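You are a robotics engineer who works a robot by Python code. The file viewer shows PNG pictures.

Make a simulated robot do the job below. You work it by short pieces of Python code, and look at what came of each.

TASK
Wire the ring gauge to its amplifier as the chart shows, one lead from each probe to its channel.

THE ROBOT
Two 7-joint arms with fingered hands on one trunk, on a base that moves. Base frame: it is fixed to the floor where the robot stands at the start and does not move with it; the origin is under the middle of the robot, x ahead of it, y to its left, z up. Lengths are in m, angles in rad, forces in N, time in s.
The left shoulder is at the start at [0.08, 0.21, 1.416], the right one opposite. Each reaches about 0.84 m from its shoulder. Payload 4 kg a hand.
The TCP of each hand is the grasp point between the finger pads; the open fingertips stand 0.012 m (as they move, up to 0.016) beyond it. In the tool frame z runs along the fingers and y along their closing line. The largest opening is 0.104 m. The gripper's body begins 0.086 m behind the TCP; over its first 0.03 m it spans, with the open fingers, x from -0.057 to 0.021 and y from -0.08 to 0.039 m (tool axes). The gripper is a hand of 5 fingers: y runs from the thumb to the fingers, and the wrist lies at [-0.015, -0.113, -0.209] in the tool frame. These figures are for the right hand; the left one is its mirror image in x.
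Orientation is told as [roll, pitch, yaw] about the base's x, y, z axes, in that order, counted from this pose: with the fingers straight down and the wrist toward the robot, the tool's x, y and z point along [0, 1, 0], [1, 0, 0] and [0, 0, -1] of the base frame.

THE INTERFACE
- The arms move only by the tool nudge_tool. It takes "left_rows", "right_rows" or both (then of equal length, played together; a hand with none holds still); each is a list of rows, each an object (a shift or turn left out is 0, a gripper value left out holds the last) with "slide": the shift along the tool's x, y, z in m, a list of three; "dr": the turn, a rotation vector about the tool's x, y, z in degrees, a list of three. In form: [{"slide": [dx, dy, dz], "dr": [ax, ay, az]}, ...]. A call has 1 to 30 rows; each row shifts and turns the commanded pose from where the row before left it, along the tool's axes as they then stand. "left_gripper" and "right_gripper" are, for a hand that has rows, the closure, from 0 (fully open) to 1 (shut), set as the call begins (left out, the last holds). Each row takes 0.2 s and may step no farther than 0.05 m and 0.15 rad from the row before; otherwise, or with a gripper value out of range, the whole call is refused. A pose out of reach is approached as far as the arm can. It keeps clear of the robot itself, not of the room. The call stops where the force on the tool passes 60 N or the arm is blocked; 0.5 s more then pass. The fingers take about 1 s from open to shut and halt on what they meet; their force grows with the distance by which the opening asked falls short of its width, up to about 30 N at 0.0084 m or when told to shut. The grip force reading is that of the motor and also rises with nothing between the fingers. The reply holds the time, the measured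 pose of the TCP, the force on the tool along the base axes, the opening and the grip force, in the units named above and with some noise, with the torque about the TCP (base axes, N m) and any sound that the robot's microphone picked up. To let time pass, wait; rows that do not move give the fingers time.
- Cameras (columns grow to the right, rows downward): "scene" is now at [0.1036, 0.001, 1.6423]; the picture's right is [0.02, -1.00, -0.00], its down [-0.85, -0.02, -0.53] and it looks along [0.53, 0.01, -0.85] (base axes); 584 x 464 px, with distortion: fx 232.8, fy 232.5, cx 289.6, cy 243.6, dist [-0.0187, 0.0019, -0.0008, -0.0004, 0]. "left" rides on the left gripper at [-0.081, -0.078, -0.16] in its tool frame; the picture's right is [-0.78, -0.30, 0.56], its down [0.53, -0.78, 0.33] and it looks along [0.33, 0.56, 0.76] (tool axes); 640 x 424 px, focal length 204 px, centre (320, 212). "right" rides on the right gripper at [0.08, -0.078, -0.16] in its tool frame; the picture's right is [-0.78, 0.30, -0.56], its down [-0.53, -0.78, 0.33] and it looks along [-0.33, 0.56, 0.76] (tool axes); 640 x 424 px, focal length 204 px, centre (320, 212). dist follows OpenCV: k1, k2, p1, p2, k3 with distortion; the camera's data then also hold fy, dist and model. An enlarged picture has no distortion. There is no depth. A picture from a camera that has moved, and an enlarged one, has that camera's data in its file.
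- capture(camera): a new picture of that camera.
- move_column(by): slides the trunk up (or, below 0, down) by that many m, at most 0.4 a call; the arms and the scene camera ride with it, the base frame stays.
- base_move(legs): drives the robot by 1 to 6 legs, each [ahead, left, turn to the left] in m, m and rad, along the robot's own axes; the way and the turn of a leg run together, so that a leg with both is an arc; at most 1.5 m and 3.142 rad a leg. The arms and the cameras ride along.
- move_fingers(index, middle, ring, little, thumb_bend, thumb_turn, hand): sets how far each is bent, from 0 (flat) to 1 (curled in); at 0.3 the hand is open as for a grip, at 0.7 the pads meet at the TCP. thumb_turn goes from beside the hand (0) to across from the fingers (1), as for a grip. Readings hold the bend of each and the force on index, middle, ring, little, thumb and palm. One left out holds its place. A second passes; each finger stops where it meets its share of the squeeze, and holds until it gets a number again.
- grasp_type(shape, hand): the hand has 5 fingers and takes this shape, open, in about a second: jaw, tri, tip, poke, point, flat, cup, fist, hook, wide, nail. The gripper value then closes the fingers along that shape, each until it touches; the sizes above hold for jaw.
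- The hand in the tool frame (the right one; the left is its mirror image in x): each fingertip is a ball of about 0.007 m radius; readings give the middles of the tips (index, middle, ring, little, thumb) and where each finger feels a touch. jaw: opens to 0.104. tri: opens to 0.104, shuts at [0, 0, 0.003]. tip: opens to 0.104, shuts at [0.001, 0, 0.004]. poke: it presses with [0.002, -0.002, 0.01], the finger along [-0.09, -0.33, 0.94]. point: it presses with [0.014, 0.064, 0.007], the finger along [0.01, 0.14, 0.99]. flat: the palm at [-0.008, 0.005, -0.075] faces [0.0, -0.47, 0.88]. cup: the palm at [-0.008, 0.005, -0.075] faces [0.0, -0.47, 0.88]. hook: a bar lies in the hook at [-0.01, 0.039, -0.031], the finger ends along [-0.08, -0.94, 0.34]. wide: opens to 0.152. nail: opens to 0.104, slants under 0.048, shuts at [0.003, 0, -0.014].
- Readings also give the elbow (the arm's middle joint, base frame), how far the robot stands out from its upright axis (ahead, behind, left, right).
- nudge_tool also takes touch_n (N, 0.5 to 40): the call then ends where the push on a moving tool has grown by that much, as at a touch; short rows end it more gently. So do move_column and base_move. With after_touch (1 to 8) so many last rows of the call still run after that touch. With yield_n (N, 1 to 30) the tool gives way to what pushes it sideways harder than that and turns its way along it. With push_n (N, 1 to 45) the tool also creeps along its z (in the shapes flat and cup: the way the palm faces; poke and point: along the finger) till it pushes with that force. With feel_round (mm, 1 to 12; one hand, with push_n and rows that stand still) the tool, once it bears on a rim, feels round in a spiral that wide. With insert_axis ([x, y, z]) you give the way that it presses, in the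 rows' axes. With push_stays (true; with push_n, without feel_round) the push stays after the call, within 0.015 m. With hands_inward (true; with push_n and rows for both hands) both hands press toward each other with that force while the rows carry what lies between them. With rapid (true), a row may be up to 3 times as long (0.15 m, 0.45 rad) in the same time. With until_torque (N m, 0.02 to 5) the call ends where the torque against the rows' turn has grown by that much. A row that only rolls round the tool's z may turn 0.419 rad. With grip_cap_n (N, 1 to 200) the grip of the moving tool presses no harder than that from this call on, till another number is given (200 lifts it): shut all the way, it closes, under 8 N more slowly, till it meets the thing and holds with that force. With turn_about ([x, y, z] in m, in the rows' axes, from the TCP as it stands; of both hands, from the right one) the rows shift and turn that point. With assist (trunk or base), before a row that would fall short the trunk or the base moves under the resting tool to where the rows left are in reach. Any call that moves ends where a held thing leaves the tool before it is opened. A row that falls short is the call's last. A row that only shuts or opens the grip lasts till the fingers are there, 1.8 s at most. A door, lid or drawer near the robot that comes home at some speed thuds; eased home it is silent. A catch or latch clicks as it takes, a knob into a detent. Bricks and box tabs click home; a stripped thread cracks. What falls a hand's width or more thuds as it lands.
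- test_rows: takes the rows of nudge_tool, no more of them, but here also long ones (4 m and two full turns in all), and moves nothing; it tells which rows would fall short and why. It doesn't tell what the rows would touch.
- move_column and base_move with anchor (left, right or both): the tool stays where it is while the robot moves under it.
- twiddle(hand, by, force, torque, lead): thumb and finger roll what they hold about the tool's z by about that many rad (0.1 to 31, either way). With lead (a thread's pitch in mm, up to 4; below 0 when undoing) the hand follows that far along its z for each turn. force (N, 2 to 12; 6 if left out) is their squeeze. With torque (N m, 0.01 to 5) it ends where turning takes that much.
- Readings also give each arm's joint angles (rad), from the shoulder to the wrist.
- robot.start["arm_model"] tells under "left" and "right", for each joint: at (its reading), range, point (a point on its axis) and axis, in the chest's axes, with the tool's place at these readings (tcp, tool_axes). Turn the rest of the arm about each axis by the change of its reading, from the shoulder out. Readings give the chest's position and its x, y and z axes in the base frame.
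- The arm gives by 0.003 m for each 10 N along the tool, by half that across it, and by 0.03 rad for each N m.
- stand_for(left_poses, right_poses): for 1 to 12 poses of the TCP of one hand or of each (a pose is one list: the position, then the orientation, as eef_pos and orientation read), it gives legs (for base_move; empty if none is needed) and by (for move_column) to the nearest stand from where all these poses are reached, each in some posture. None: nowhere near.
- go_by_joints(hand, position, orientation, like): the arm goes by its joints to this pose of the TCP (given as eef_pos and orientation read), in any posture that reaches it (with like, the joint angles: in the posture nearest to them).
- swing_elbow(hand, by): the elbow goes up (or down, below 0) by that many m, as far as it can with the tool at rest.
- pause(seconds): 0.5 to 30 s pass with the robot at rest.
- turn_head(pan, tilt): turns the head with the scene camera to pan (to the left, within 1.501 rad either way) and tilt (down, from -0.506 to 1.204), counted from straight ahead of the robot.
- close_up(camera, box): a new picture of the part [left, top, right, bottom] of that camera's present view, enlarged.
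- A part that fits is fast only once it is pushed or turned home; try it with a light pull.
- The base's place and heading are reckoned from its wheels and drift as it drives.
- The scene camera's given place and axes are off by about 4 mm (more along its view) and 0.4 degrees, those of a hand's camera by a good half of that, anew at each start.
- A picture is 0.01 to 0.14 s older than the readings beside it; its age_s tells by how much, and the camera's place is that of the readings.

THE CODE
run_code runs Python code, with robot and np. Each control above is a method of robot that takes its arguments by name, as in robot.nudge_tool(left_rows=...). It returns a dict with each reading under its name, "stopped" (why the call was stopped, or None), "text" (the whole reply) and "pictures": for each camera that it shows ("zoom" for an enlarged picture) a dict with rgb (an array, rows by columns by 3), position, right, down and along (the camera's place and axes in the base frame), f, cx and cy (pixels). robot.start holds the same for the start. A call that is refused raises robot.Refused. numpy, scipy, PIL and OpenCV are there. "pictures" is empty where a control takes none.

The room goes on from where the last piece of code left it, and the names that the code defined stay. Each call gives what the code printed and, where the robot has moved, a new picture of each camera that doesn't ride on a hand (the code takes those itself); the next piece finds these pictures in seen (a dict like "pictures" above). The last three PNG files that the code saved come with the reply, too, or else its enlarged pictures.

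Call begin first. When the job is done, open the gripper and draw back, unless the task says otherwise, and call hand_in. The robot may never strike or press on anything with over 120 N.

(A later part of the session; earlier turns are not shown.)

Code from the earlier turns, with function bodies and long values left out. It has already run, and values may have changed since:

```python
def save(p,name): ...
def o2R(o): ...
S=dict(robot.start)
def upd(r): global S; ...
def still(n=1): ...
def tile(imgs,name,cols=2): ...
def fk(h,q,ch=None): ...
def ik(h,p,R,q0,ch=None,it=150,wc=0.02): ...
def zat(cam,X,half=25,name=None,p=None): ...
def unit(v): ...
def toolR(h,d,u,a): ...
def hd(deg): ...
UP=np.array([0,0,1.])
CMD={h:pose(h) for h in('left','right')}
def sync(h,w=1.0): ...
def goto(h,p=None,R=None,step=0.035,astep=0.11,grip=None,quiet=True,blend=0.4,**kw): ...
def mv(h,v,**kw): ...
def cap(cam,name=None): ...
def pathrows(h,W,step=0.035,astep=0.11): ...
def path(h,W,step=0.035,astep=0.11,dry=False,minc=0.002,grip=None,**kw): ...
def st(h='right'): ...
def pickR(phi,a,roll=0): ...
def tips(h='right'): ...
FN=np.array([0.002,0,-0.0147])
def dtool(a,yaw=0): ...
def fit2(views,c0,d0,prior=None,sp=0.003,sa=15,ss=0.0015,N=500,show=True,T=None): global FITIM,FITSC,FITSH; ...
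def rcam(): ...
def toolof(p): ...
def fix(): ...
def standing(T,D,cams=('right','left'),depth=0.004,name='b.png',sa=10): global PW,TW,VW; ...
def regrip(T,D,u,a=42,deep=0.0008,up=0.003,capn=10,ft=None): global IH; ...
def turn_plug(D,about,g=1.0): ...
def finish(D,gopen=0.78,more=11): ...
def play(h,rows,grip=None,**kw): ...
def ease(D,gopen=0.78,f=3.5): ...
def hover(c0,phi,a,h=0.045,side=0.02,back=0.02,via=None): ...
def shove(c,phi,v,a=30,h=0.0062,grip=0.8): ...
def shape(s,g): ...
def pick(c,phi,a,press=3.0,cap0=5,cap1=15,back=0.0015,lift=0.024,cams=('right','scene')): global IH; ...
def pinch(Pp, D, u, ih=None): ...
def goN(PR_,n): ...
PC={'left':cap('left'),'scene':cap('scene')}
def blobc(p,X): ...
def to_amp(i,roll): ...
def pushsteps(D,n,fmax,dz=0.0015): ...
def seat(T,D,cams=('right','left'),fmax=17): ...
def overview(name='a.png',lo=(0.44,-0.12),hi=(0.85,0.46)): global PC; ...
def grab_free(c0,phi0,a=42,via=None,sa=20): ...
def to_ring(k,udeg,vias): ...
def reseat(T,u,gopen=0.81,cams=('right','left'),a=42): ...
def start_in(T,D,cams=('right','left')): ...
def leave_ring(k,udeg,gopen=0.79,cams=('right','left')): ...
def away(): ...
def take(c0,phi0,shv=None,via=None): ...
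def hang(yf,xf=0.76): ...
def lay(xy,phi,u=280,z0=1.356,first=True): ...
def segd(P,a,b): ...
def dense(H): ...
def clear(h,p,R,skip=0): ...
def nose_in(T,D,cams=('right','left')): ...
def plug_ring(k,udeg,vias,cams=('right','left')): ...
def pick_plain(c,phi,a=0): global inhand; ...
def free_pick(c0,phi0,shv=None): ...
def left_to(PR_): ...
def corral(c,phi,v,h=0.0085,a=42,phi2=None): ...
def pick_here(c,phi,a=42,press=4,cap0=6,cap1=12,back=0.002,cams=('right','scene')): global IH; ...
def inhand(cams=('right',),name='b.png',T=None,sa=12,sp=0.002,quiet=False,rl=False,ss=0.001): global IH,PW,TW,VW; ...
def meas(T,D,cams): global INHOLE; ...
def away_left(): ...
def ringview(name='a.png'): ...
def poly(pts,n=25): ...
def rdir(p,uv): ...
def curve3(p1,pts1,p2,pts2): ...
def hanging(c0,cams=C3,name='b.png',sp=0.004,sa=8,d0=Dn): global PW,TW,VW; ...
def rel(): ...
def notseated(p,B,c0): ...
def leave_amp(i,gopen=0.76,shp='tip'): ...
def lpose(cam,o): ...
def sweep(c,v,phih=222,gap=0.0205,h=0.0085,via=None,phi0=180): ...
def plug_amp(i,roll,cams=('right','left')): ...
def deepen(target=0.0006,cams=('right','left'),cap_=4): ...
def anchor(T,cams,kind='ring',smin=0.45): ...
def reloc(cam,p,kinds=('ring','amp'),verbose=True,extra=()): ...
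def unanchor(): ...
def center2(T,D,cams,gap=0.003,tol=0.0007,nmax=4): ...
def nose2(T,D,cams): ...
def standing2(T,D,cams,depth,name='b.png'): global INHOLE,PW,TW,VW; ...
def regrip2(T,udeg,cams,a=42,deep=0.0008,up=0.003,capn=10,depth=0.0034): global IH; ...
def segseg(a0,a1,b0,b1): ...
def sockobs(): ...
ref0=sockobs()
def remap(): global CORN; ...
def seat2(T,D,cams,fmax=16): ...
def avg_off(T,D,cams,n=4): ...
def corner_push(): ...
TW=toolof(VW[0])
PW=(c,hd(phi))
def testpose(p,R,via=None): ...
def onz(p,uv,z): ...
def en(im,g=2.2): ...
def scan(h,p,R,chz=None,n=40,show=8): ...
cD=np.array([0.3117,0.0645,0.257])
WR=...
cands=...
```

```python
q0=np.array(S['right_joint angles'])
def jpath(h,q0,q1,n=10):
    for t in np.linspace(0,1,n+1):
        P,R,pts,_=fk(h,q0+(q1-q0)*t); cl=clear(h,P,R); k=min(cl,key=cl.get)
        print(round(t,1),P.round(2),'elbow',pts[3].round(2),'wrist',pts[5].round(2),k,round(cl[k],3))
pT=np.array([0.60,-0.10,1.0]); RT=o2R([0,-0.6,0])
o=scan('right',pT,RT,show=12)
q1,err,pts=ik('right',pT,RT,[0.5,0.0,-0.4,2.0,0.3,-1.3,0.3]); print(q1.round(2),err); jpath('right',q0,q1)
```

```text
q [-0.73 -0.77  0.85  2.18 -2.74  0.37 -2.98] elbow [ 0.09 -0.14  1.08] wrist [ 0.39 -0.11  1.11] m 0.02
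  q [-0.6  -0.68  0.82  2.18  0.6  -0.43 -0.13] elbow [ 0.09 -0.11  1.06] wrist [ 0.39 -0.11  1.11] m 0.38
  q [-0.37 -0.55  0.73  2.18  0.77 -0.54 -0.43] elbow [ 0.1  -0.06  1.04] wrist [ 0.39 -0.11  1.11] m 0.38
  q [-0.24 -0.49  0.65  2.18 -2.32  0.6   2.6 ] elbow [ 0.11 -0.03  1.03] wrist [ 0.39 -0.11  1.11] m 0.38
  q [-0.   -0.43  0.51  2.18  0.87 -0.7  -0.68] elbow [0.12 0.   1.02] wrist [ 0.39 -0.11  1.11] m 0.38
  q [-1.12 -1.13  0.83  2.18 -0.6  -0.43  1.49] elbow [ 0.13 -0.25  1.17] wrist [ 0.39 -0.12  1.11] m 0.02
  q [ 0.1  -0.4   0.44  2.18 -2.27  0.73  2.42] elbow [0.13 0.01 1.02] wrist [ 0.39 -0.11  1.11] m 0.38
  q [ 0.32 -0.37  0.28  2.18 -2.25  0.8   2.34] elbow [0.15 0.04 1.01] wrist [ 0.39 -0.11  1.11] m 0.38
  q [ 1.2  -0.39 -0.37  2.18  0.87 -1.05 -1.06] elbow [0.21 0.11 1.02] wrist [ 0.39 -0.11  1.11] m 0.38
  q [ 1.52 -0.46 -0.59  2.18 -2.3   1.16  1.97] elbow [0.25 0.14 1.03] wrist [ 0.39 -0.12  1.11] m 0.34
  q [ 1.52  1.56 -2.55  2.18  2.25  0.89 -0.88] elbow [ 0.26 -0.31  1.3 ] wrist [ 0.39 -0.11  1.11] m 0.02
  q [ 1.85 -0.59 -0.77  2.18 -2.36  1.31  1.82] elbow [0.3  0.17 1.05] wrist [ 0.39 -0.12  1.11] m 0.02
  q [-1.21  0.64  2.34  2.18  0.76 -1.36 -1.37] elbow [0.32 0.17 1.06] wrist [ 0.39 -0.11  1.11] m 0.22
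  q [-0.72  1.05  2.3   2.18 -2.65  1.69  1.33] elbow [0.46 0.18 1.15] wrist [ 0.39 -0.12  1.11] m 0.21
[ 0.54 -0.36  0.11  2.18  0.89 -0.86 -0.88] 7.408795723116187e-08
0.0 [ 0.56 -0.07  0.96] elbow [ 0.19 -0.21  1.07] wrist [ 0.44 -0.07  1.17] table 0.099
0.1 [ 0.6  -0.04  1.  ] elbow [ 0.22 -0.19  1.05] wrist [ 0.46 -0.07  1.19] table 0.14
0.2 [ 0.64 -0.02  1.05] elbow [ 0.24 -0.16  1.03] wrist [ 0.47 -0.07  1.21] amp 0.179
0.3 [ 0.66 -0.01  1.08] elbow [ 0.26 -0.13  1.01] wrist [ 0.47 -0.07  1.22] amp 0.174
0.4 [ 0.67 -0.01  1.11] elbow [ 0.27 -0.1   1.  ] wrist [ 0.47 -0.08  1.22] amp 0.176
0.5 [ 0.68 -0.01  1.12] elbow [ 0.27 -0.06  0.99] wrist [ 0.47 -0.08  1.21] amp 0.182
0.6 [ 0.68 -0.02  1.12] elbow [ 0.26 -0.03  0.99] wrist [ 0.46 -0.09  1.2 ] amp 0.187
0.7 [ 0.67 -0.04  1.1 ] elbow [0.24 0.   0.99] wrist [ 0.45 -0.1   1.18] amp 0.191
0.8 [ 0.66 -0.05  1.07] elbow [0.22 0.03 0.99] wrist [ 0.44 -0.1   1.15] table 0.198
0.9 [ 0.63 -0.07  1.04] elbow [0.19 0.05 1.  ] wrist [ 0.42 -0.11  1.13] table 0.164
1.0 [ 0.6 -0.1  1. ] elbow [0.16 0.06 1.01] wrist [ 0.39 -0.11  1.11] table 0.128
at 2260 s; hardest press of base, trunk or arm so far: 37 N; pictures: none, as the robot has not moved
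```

```python
q1=np.array([-0.0,-0.43,0.51,2.18,0.87,-0.7,-0.68]); jpath('right',q0,q1,5)
r=upd(robot.go_by_joints(hand='right',position=[float(x) for x in pT],orientation=[0,-0.6,0],like=[float(x) for x in q1])); print(r['stopped']); sync('right'); st()
cands={
'a':[([0.48,-0.15,0.94],[0,-0.5,0.0]),([0.38,-0.18,0.91],[0,-0.45,0.0]),([0.34,-0.19,0.86],[0,-0.4,0.1]),([0.33,-0.17,0.76],[0,-0.2,0.5]),([0.32,-0.09,0.66],[0,0,1.1])],
'b':[([0.48,-0.10,0.92],[0,-0.5,0.0]),([0.38,-0.12,0.90],[0,-0.45,0.0]),([0.35,-0.12,0.84],[0,-0.4,0.1]),([0.33,-0.12,0.74],[0,-0.2,0.5]),([0.32,-0.09,0.66],[0,0,1.1])]}
for k,w in cands.items(): print(k,path('right',w,dry=True,step=0.025,astep=0.1))
```

```text
0.0 [ 0.56 -0.07  0.96] elbow [ 0.19 -0.21  1.07] wrist [ 0.44 -0.07  1.17] table 0.099
0.2 [ 0.65 -0.    1.07] elbow [ 0.26 -0.16  1.03] wrist [ 0.47 -0.06  1.21] amp 0.168
0.4 [0.68 0.03 1.14] elbow [ 0.28 -0.08  1.  ] wrist [ 0.48 -0.06  1.22] amp 0.175
0.6 [0.68 0.02 1.13] elbow [ 0.26 -0.01  0.99] wrist [ 0.47 -0.07  1.19] amp 0.177
0.8 [ 0.66 -0.02  1.07] elbow [0.19 0.02 1.  ] wrist [ 0.44 -0.08  1.14] amp 0.181
1.0 [ 0.6 -0.1  1. ] elbow [0.12 0.   1.02] wrist [ 0.39 -0.12  1.11] table 0.127
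None
right p=[ 0.6001 -0.0982  0.9997] o=[ 0.    -0.599  0.004] F=[-0.3, 0.3, -0.9] M=[0.03, -0.01, 0.02] gap=0.0201 gf=0.1 ff=[0.0, 0.0, 0.0, 0.0, 0.1, 0.0] t=2264.7 
   q [0.017, -0.431, 0.503, 2.192, 0.883, -0.71, -0.696] elbow [0.1238, 0.0008, 1.0237]
every row is in reach {'table': 0.062, 'chart': 0.501, 'wall': 0.079, 'ring': 0.245, 'cab': 0.289, 'chart2': 0.502, 'chart3': 0.517, 'under': 0.069, 'amp': 0.252, 'plugs': 0.284}
a True
every row is in reach {'table': 0.047, 'chart': 0.501, 'wall': 0.126, 'ring': 0.244, 'cab': 0.289, 'chart2': 0.502, 'chart3': 0.517, 'under': 0.069, 'amp': 0.252, 'plugs': 0.284}
b True
at 2265 s; hardest press of base, trunk or arm so far: 37 N; pictures: scene
```

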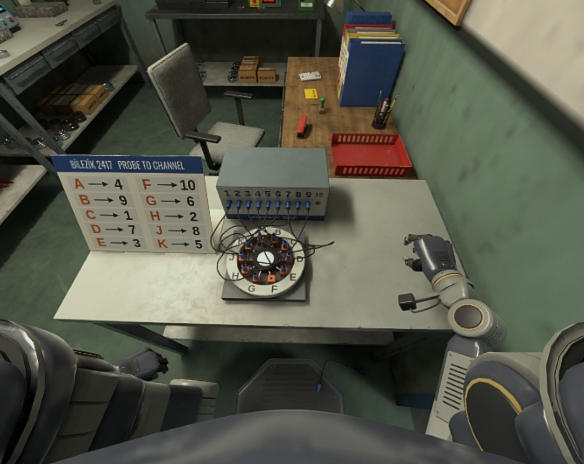

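```python
for w in cands['b']:
    path('right',[w],step=0.02,astep=0.08); print(S['right_elbow'],S['right_joint angles'],S['right_contact_force'])
shape('nail',0.76); st(); print(S['stands out'],S['hardest press of base, trunk or arm so far'])
PC['left']=cap('left'); b=cap('right'); tile([en(PC['left']['rgb']),en(b['rgb'])],'a.png')
```

```text
[0.0162, 0.0085, 1.1222] [0.031, -0.93, 0.48, 2.108, 1.639, -0.447, -1.41] [0.2, -0.1, 0.5]
[0.007, 0.0751, 1.1604] [0.264, -1.079, 0.623, 2.009, 1.953, -0.799, -1.773] [-0.5, -0.5, 0.0]
[0.0171, 0.0609, 1.135] [0.236, -0.983, 0.663, 1.78, 1.927, -0.953, -1.906] [-0.7, 1.2, 0.0]
[0.0352, -0.0271, 1.0966] [-0.129, -0.827, 0.724, 1.471, 1.71, -1.016, -2.004] [0.6, 0.1, 0.2]
[0.0803, -0.0976, 1.0697] [-0.496, -0.709, 0.674, 1.285, 1.408, -0.993, -2.135] [-0.1, 0.0, -0.6]
right p=[ 0.3188 -0.0884  0.6606] o=[-0.004 -0.002  1.1  ] F=[0.6, -0.4, 0.2] M=[-0.01, 0.01, 0.0] gap=0.0253 gf=0.0 ff=[0.1, 0.0, 0.0, 0.1, 0.0, 0.0] t=2279.1 
   q [-0.496, -0.709, 0.674, 1.285, 1.41, -0.993, -2.133] elbow [0.0783, -0.0979, 1.0703]
[0.27, 0.27, 0.533, 0.455] 37 N
at 2279 s; hardest press of base, trunk or arm so far: 37 N; pictures: scene, a.png
```

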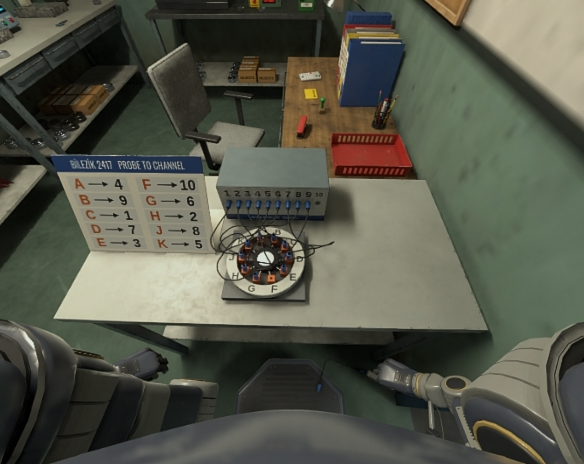

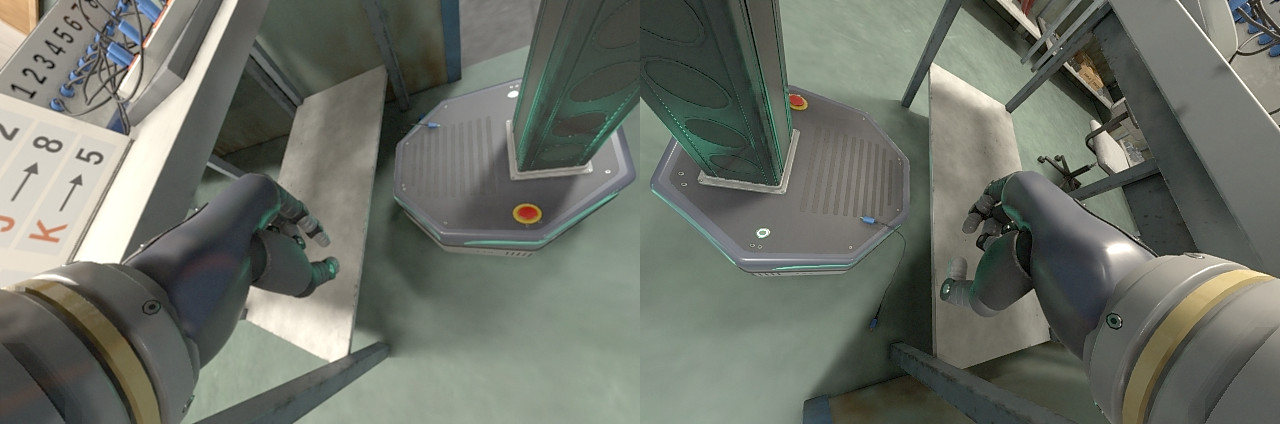

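```python
for d in (-0.12,-0.14):
    r=upd(robot.move_column(by=d,touch_n=8)); print(r['stopped'],S['chest position'],S['hardest press of base, trunk or arm so far'])
    if r['stopped']: break
sync('left'); sync('right'); st(); st('left')
PC['scene']=cap('scene'); PC['left']=cap('left'); b=cap('right'); tile([en(PC['left']['rgb']),en(b['rgb'])],'a.png')
```

```text
None [0.1892, 0.2006, 1.1667] 37 N
None [0.1874, 0.1988, 1.0279] 37 N
right p=[ 0.3181 -0.0896  0.4011] o=[-0.004  0.     1.1  ] F=[0.1, -0.5, -0.5] M=[0.04, 0.01, 0.02] gap=0.0246 gf=0.0 ff=[0.0, 0.0, 0.1, 0.0, 0.1, 0.1] t=2296.7 
   q [-0.499, -0.71, 0.672, 1.281, 1.415, -0.99, -2.138] elbow [0.0801, -0.0974, 0.8093]
left p=[0.3396 0.5792 0.4786] o=[ 0.003 -0.003 -1.   ] F=[-1.2, 0.1, 0.2] M=[-0.03, -0.03, -0.03] gap=0.0111 gf=0.0 ff=[0.1, 0.0, 0.0, 0.0, 0.0, 0.1] t=2296.7 
   q [1.471, -0.01, 0.037, 1.382, 0.394, -1.89, -2.477] elbow [0.2647, 0.3838, 0.7261]
at 2297 s; hardest press of base, trunk or arm so far: 37 N; pictures: scene, a.png
```

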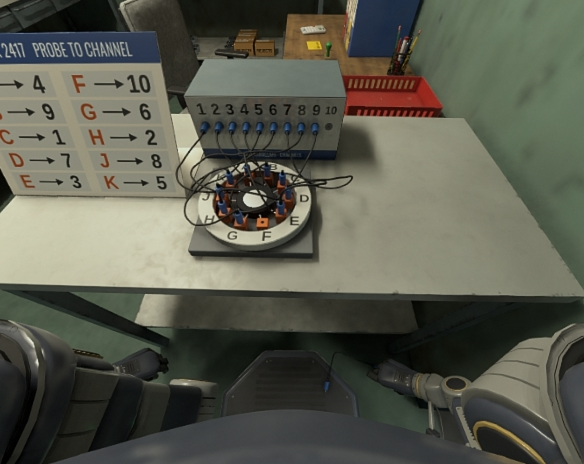

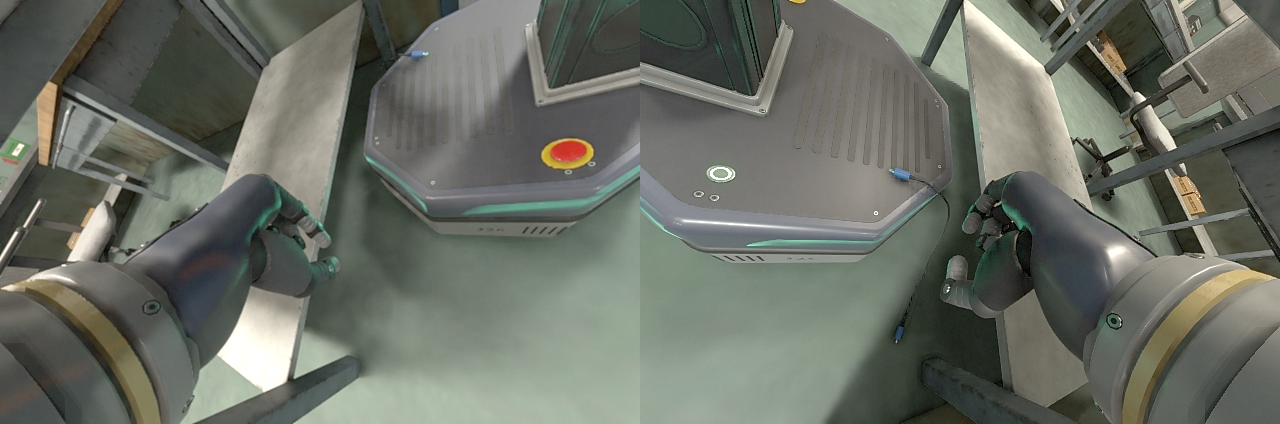

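```python
r=upd(robot.move_column(by=-0.06,touch_n=8)); print(r['stopped'],S['chest position']); sync('left'); sync('right')
PC['scene']=cap('scene'); PC['left']=cap('left'); fix()
def freeprior(c,d): return np.c_[(c[:,2]-0.257)/0.006,d[:,2]/0.3]
VW=[zat(cam,cD,39 if cam=='scene' else 36,None,rcam() if cam=='right' else PC[cam]) for cam in ('right','scene','left')]
cD,dD=fit2(VW,cD,unit(hd(167)+[0,0,-0.2]),freeprior,sp=0.004,sa=12,N=400,ss=0.002); tile(FITIM,'a.png',3); print(cD,dD,FITSC,FITSH)
phiD=np.degrees(np.arctan2(dD[1],dD[0]))%360
for h_ in [0.06,0.04,0.03,0.02,0.01,0.0]:
    R=pickR(phiD,15); p=cD+[0,0,h_]-R@FN
    rows,cl=pathrows('right',[(p+[0,0,0.07-h_],R),(p,R)],0.04,0.12)
    print(h_,robot.test_rows(right_rows=rows)['text'].split('\n')[0][:260])
```

```text
None [0.1873, 0.1994, 0.9691]
[0.3116 0.0644 0.2611] [-0.9401  0.2592 -0.2216] [(126.7, 0.0), (126.7, 0.1), (126.7, 0.3)] [[ 0.      0.    ]
 [ 0.0011 -0.0003]
 [ 0.0018  0.001 ]]
0.06 every row is in reach
0.04 every row is in reach
0.03 every row is in reach
0.02 every row is in reach
0.01 every row is in reach
0.0 every row is in reach
at 2301 s; hardest press of base, trunk or arm so far: 37 N; pictures: scene, a.png
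```

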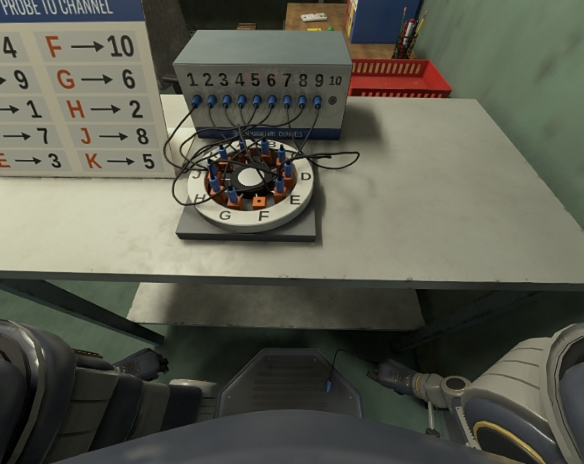

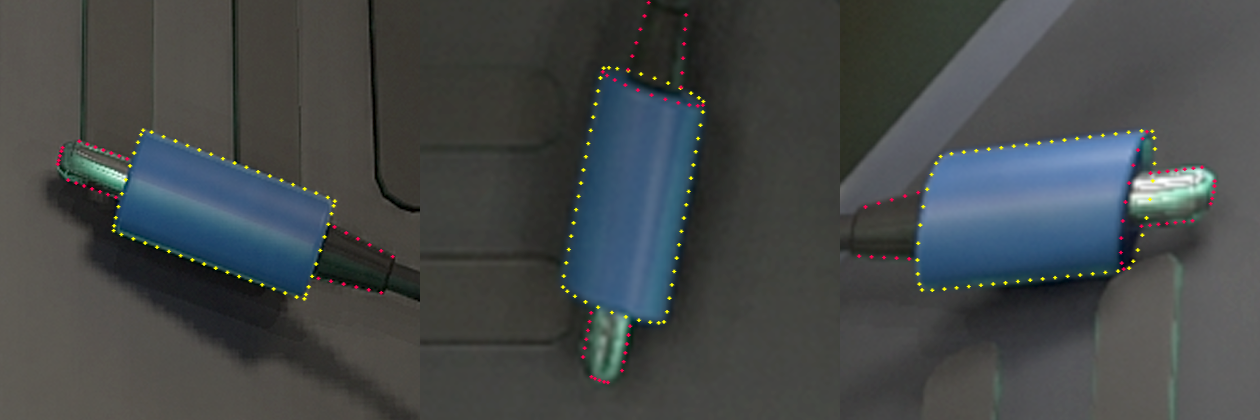

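```python
RD=toolR('right',dD,UP,26); ctN=np.array([0.003,0,-0.0132])
pD=cD-RD@ctN
path('right',[([0.315,-0.04,0.345],RD),(pD+[0.005,0.012,0.07],RD),(pD+[0.005,0.008,0.035],RD)],step=0.012,astep=0.06); play('right',still(1)); st()
def deckfit(cams=('right','scene','left'),name='a.png'):
    global VW,TW,PW
    VW=[zat(cam,cD,39 if cam=='scene' else 36,None,rcam() if cam=='right' else PC[cam]) for cam in cams]
    c,d=fit2(VW,cD,dD,freeprior,sp=0.003,sa=8,N=400,ss=0.002); tile(FITIM,name,3); print(c,d,FITSC,(FITSH*1000).round(1).tolist()); TW=toolof(VW[0]); PW=(c,d); return c,d
PC['scene']=cap('scene'); PC['left']=cap('left'); c,d=deckfit(); rel()
```

```text
right p=[0.3198 0.0728 0.2831] o=[0.239 0.    1.302] F=[-0.2, -0.4, 0.5] M=[0.02, -0.03, 0.0] gap=0.0246 gf=0.2 ff=[0.0, 0.0, 0.0, 0.0, 0.0, 0.1] t=2305.7 
   q [-0.644, -0.429, 0.34, 1.086, 1.183, -0.869, -1.782] elbow [0.148, -0.0906, 0.7036]
[0.3123 0.0649 0.2618] [-0.9446  0.2497 -0.2132] [(105.2, 0.0), (105.2, 0.0), (105.2, 0.0)] [[0.0, 0.0], [0.8, -0.9], [0.9, 1.0]]
deep -33.2 along 13.3 side -9.8 a,yaw [26.  -0.6]
at 2306 s; hardest press of base, trunk or arm so far: 37 N; pictures: scene, a.png
```

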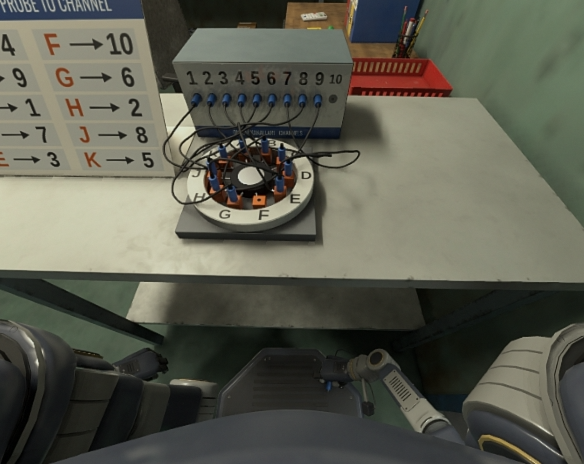

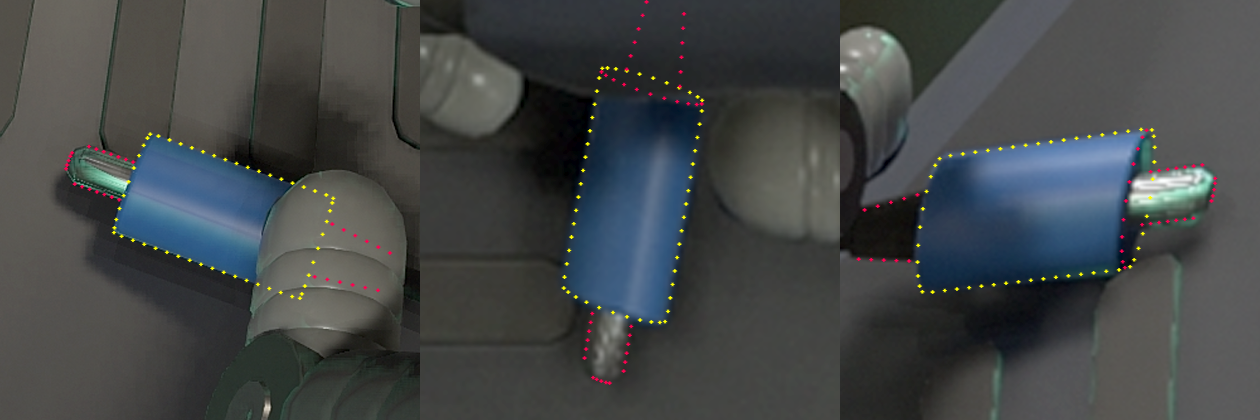

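```python
cD,dD=c,d; RD=toolR('right',dD,UP,26); CMD['right']=TW
goto('right',cD-RD@ctN+[0,0,0.014],RD,step=0.006,blend=0); play('right',still(1)); c,d=deckfit(); rel()
e=(c-RD@ctN)-TW[0]; print(e); mv('right',[e[0]*0.8,e[1]*0.8,e[2]+0.005],step=0.003,blend=0,touch_n=1.5); play('right',still(1))
c,d=deckfit(name='b.png'); rel(); print(S['right_contact_force'],S['right_finger forces'])
```

```text
[0.3121 0.0658 0.261 ] [-0.9411  0.2558 -0.221 ] [(88.4, 0.0), (88.3, 0.0), (88.3, 0.1)] [[0.0, 0.0], [-0.2, -0.3], [1.1, 2.1]]
deep -16.9 along 4.5 side 0.4 a,yaw [26.5  0.4]
[ 0.0009  0.0002 -0.0155]
[0.3125 0.0641 0.2603] [-0.9387  0.2569 -0.2298] [(95.9, 0.0), (95.9, 0.2), (95.8, 0.2)] [[0.0, 0.0], [1.4, -0.9], [1.1, 2.0]]
deep -6.9 along 3.0 side 0.7 a,yaw [27.1  0.6]
[-0.3, 0.1, -0.7] [0.0, 0.1, 0.0, 0.1, 0.0, 0.0]
at 2309 s; hardest press of base, trunk or arm so far: 37 N; pictures: scene, a.png, b.png
```

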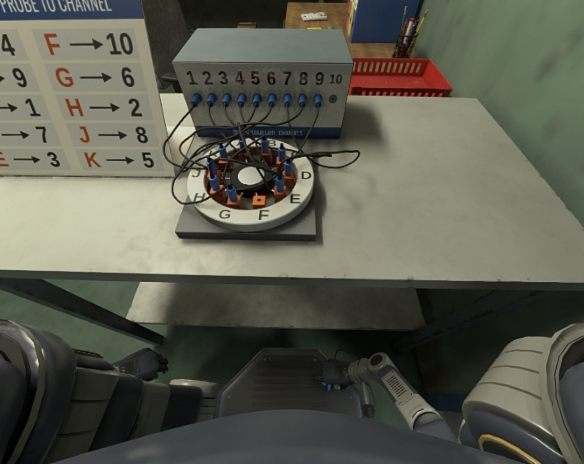

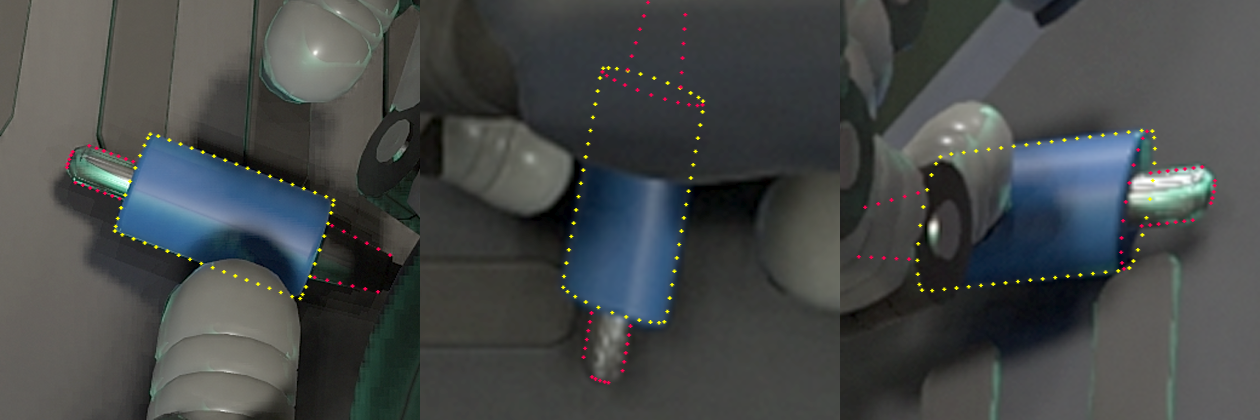

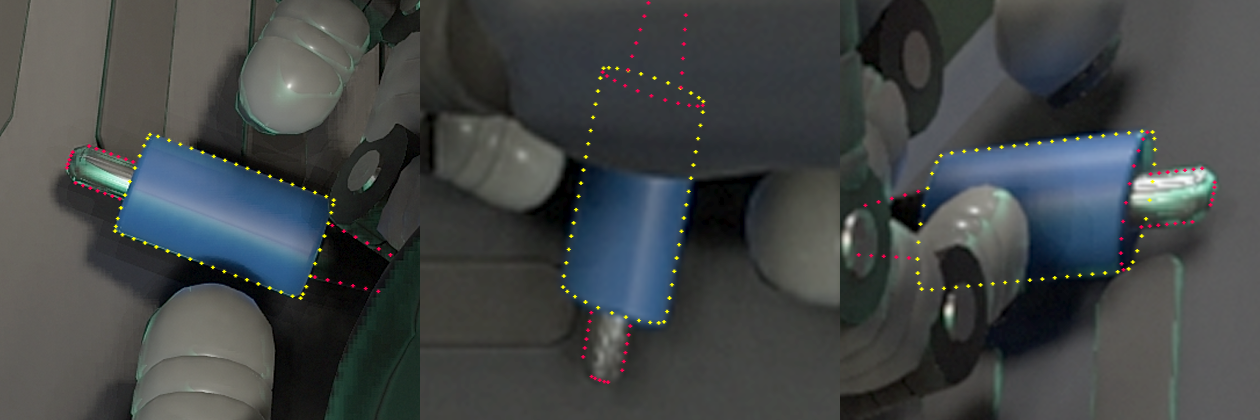

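```python
r=mv('right',[0,-0.0003,-0.0085],step=0.001,blend=0,touch_n=1.5); play('right',still(1)); print(S['right_contact_force'],S['right_finger forces'],r['text'][-300:])
c,d=deckfit(name='b.png'); rel(); print([((TW[0]+TW[1]@t)[2]).round(4) for t in tips()])
```

```text
[-0.3, 0.6, -0.3] [0.0, 0.0, 0.1, 0.1, 0.1, 0.1] x, y, heading: [0.1851, 0.2028, -0.007]
stands out: [0.27, 0.27, 0.533, 0.331]
chest position: [0.1868, 0.2008, 0.9669]
chest axes: [[1.0, -0.0065, -0.0006], [0.0065, 1.0, -0.0002], [0.0006, 0.0002, 1.0]]
head pan, tilt: [0.002, 0.998]
hardest press of base, trunk or arm so far: 37 N
stops so far: 1
[0.3116 0.0655 0.2613] [-0.9427  0.2531 -0.2175] [(90.7, 0.0), (90.7, 0.2), (90.6, 0.1)] [[0.0, 0.0], [0.2, 0.2], [1.7, 1.4]]
deep -0.3 along 1.5 side 0.4 a,yaw [26.3  0.2]
[np.float64(0.2611), np.float64(0.2628)]
at 2312 s; hardest press of base, trunk or arm so far: 37 N; pictures: scene, b.png
```

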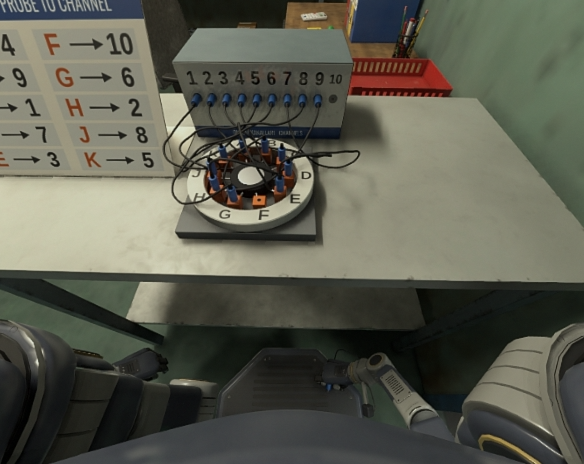

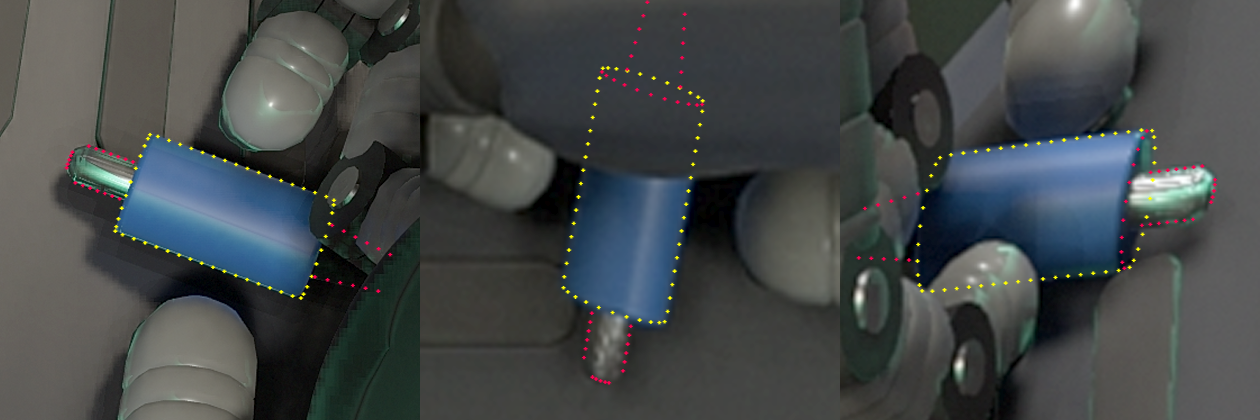

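```python
r=mv('right',[0,0,-0.0013],step=0.0007,blend=0,touch_n=1.5); print(S['right_contact_force'],S['right_finger forces'])
r=play('right',still(3),grip=1.0,grip_cap_n=5); print('shut',S['right_contact_force'],S['right_finger forces'],S['right_finger_gap'])
r=mv('right',[0.003,0,0.016],step=0.004,blend=0); print(S['right_finger forces'],S['right_finger_gap'])
if S['right_finger_gap']>0.004 and not r['stopped']:
    r=play('right',still(3),grip=1.0,grip_cap_n=15); print('held',S['right_finger forces'],S['right_finger_gap'])
    IH=(ctN.copy(),dtool(26)); inhand(('right','left','scene')); CMD['right']=TW; rel()
b=cap('right'); PC['left']=cap('left'); tile([en(PC['left']['rgb']),en(b['rgb'])],'a.png')
```

```text
[0.1, 0.3, -0.4] [0.0, 0.1, 0.0, 0.0, 0.1, 0.1]
shut [0.3, 0.0, 0.3] [4.2, 0.1, 0.0, 0.0, 4.6, 0.0] 0.0082
[4.3, 0.1, 0.1, 0.1, 4.4, 0.1] 0.0082
held [13.3, 0.1, 0.1, 0.0, 13.2, 0.0] 0.0062
in tool [  3.3  -2.6 -14.1] a,yaw [25.9 -1.9] [(75.5, 0.0), (74.5, 1.8), (74.4, 1.8)] shift [[1.0, 1.2], [1.0, -0.3]]
deep -0.2 along 1.1 side -0.5 a,yaw [25.9 -1.9]
at 2317 s; hardest press of base, trunk or arm so far: 37 N; pictures: scene, b.png, a.png
```

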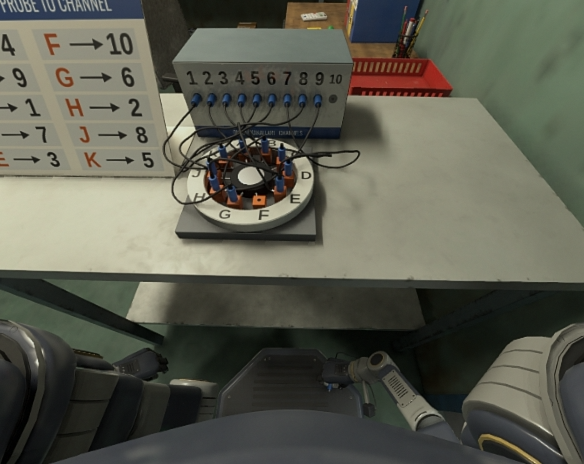

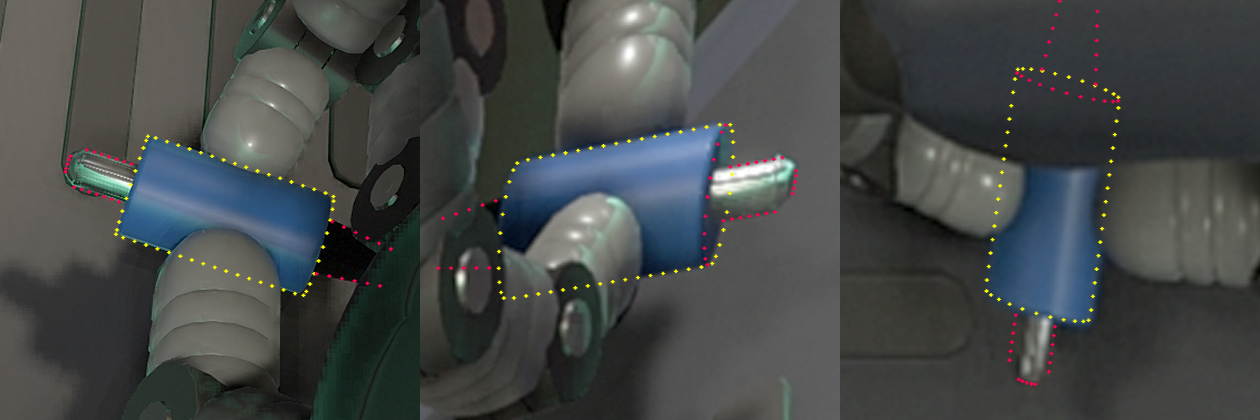

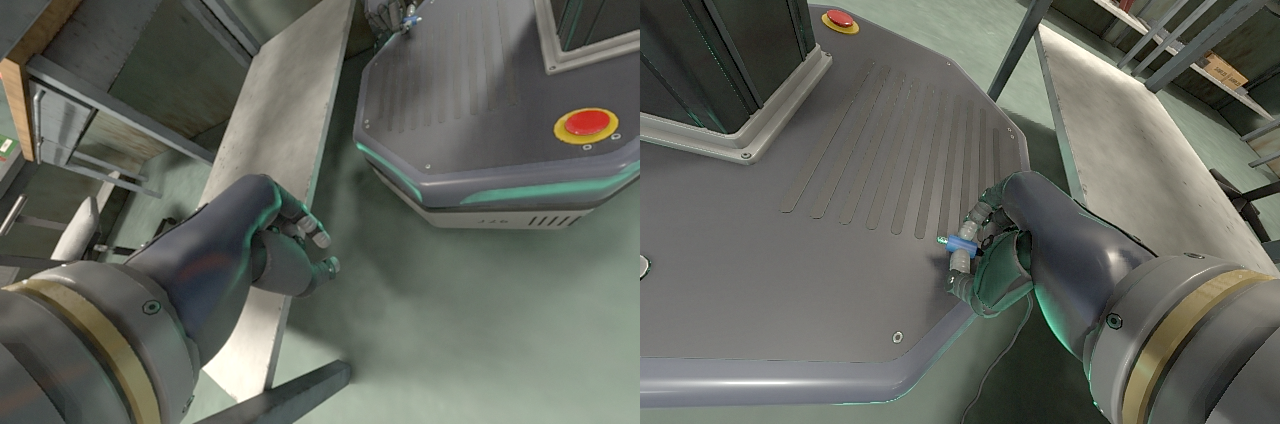

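```python
P,R=CMD['right']
path('right',[(P+[0.005,-0.01,0.04],R),([0.33,-0.05,0.36],R),([0.335,-0.12,0.40],R)],step=0.01); print(S['right_contact_force'],S['right_finger_gap'])
r=upd(robot.move_column(by=0.12,touch_n=8)); print(r['stopped'],S['right_finger_gap'])
r=upd(robot.move_column(by=0.20,touch_n=8)); print(r['stopped'],S['right_finger_gap'],S['chest position'])
sync('left'); sync('right'); st()
b=cap('right'); PC['left']=cap('left'); tile([en(PC['left']['rgb']),en(b['rgb'])],'a.png')
```

```text
[0.0, 0.7, -0.2] 0.0061
None 0.0061
None 0.0062 [0.1878, 0.2005, 1.2851]
right p=[ 0.3346 -0.12    0.7197] o=[0.241 0.    1.313] F=[0.6, -0.7, -0.4] M=[0.0, -0.01, 0.0] gap=0.0062 gf=15.3 ff=[14.5, 0.0, 0.0, 0.0, 14.1, 0.0] t=2344.7 
   q [-0.88, -0.721, 0.981, 1.335, 1.325, -1.386, -1.862] elbow [0.1218, -0.156, 1.0674]
at 2346 s; hardest press of base, trunk or arm so far: 37 N; pictures: scene, a.png
```

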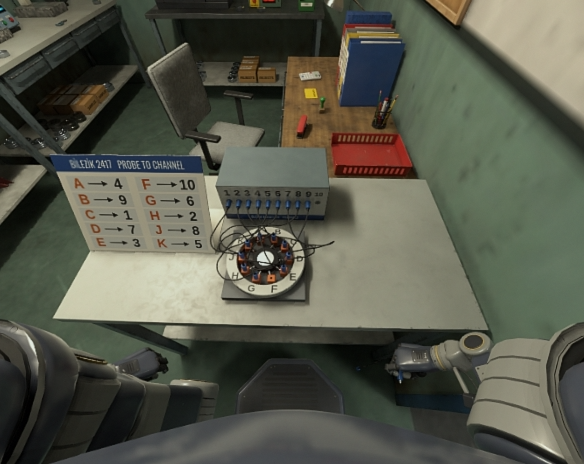

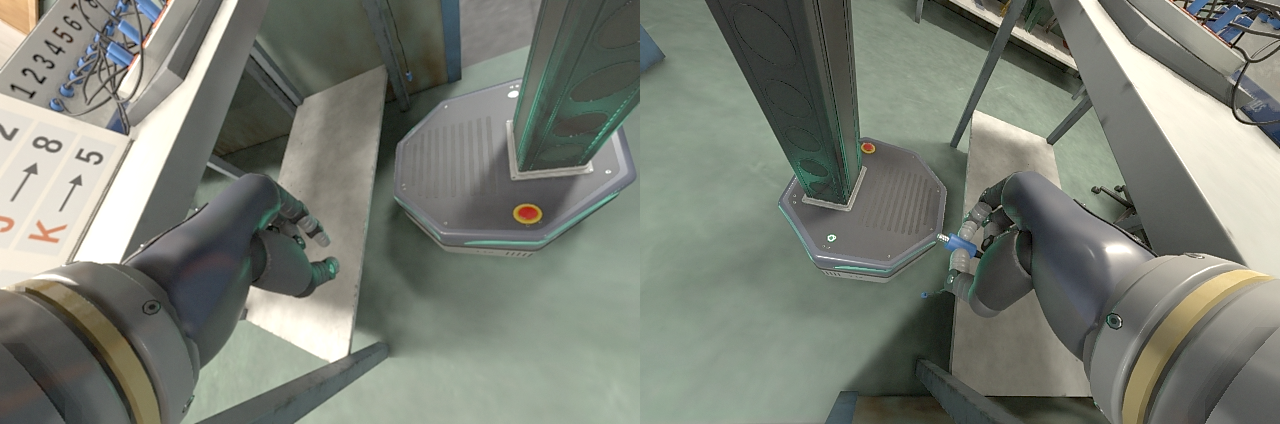

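```python
for uv in [(25,55),(2,70),(2,30)]: print(onz(b,uv,0).round(2))
for uv in [(2,150),(2,250),(60,300),(215,392),(190,400)]: print(uv,onz(b,uv,0).round(2))
print(list(ref0))
```

```text
[-0.85  0.8   0.  ]
[-0.85  0.67  0.  ]
[-0.99  0.9   0.  ]
(2, 150) [-0.63  0.3   0.  ]
(2, 250) [-0.42 -0.03  0.  ]
(60, 300) [-0.22 -0.15  0.  ]
(215, 392) [ 0.27 -0.37  0.  ]
(190, 400) [ 0.21 -0.39  0.  ]
['B', 'F', 'J', 9, 10]
at 2346 s; hardest press of base, trunk or arm so far: 37 N; pictures: none, as the robot has not moved
```

```python
o_=sockobs(); print({k:((v-ref0.get(k,0))*1000).round(1) for k,v in o_.items()})
r=upd(robot.base_move(legs=[[-0.22,0,0]],touch_n=10)); print(r['stopped'],S['robot x, y, heading'],S['right_finger_gap'])
sync('left'); sync('right'); st()
P,R=CMD['right']
W=[([0.22,-0.10,0.78],R),pinch([0.33,-0.08,0.90],hd(150),UP),pinch([0.37,-0.06,1.03],unit(hd(140)+0.3*UP),[0.1,-0.3,0.9]),pinch([0.38,-0.04,1.14],[-0.45,0.55,0.7],[0.15,-0.6,0.7]),pinch([0.38,-0.03,1.27],UP,hd(270)),pinch([0.385,-0.02,1.38],UP,hd(275))]
print(path('right',W,dry=True,step=0.04,astep=0.12))
```

```text
{'F': array([ 0.4, -0.3,  0. ]), 10: array([-0., -1., -0.])}
None [-0.0258, 0.2015, -0.007] 0.0061
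right p=[ 0.1187 -0.1192  0.7206] o=[0.241 0.001 1.311] F=[0.2, -0.1, -0.1] M=[0.02, 0.06, -0.03] gap=0.0061 gf=15.0 ff=[14.0, 0.0, 0.0, 0.0, 13.3, 0.0] t=2356.4 
   q [-0.88, -0.721, 0.983, 1.335, 1.325, -1.386, -1.862] elbow [-0.0951, -0.1529, 1.0677]
every row is in reach {'table': 0.084, 'chart': 0.548, 'wall': 0.07, 'ring': 0.248, 'cab': 0.048, 'chart2': 0.554, 'chart3': 0.564, 'under': 0.109, 'amp': 0.407, 'plugs': 0.322}
True
at 2357 s; hardest press of base, trunk or arm so far: 37 N; pictures: scene, 4619_zoom.png, 4620_zoom.png
```

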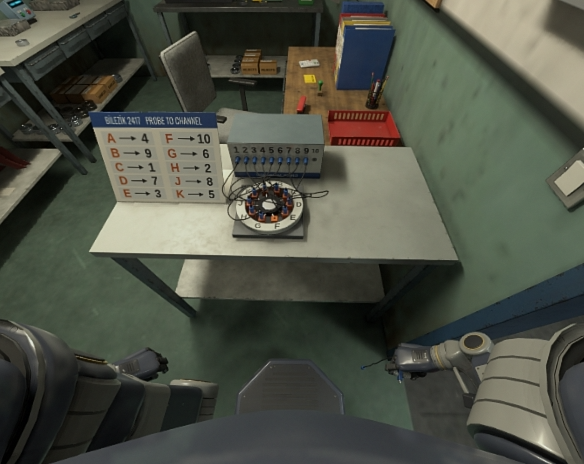

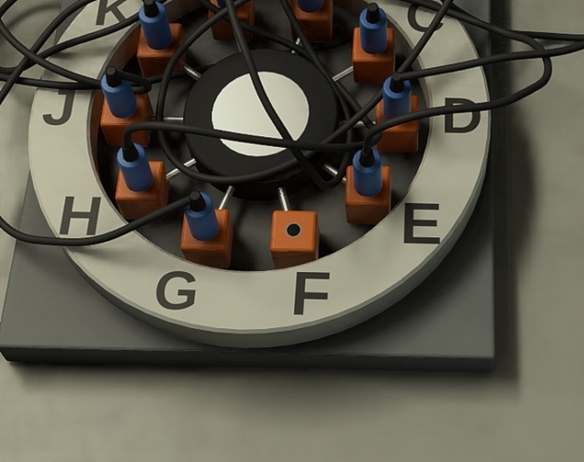

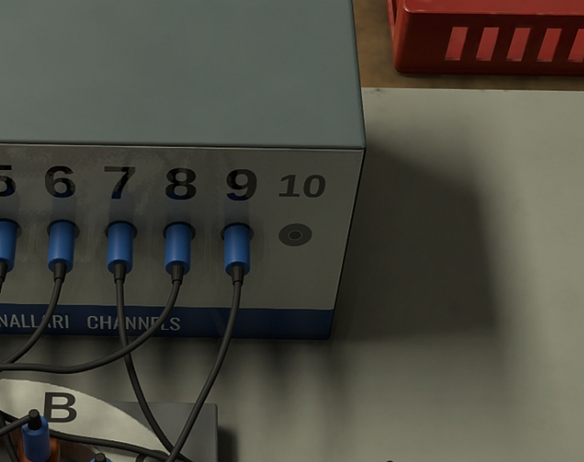

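```python
W=[([0.22,-0.08,0.78],R),pinch([0.33,-0.05,0.90],hd(150),UP),pinch([0.37,-0.03,1.03],unit(hd(140)+0.3*UP),[0.1,-0.3,0.9]),pinch([0.38,-0.01,1.14],[-0.45,0.55,0.7],[0.15,-0.6,0.7]),pinch([0.38,0.0,1.27],UP,hd(270)),pinch([0.385,-0.01,1.38],UP,hd(275))]
print(path('right',W,dry=True,step=0.04,astep=0.12))
for w in W:
    path('right',[w],step=0.018,astep=0.07); print(S['right_elbow'],S['right_joint angles'],S['right_contact_force'],S['right_finger_gap'])
upd(robot.pause(seconds=2)); b=cap('right'); PC['left']=cap('left'); tile([en(PC['left']['rgb']),en(b['rgb'])],'a.png')
```

```text
every row is in reach {'table': 0.084, 'chart': 0.522, 'wall': 0.098, 'ring': 0.225, 'cab': 0.058, 'chart2': 0.529, 'chart3': 0.54, 'under': 0.109, 'amp': 0.395, 'plugs': 0.3}
True
[-0.0349, -0.1727, 1.0445] [-1.19, -0.634, 1.223, 1.473, 1.288, -1.48, -1.522] [0.7, -0.4, -0.9] 0.0061
[0.0571, -0.2004, 1.0556] [-1.717, -0.705, 1.688, 1.45, 1.47, -1.555, -0.901] [0.0, -0.3, -0.3] 0.0066
[0.0866, -0.2289, 1.0822] [-1.827, -0.855, 1.876, 1.461, 1.881, -1.585, -0.529] [0.5, 1.0, -0.2] 0.0066
[0.0672, -0.2214, 1.0729] [-1.766, -0.815, 1.948, 1.559, 2.171, -1.461, -0.054] [-0.3, 0.0, -0.8] 0.0067
[0.0068, -0.144, 1.0184] [-1.414, -0.489, 1.798, 1.998, 2.192, -0.935, 0.665] [-0.1, 0.7, 0.3] 0.0067
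[0.0603, -0.2391, 1.0901] [-1.693, -0.897, 2.105, 1.991, 2.381, -0.764, 0.934] [-0.7, -0.2, 0.1] 0.0067
at 2377 s; hardest press of base, trunk or arm so far: 37 N; pictures: scene, a.png
```

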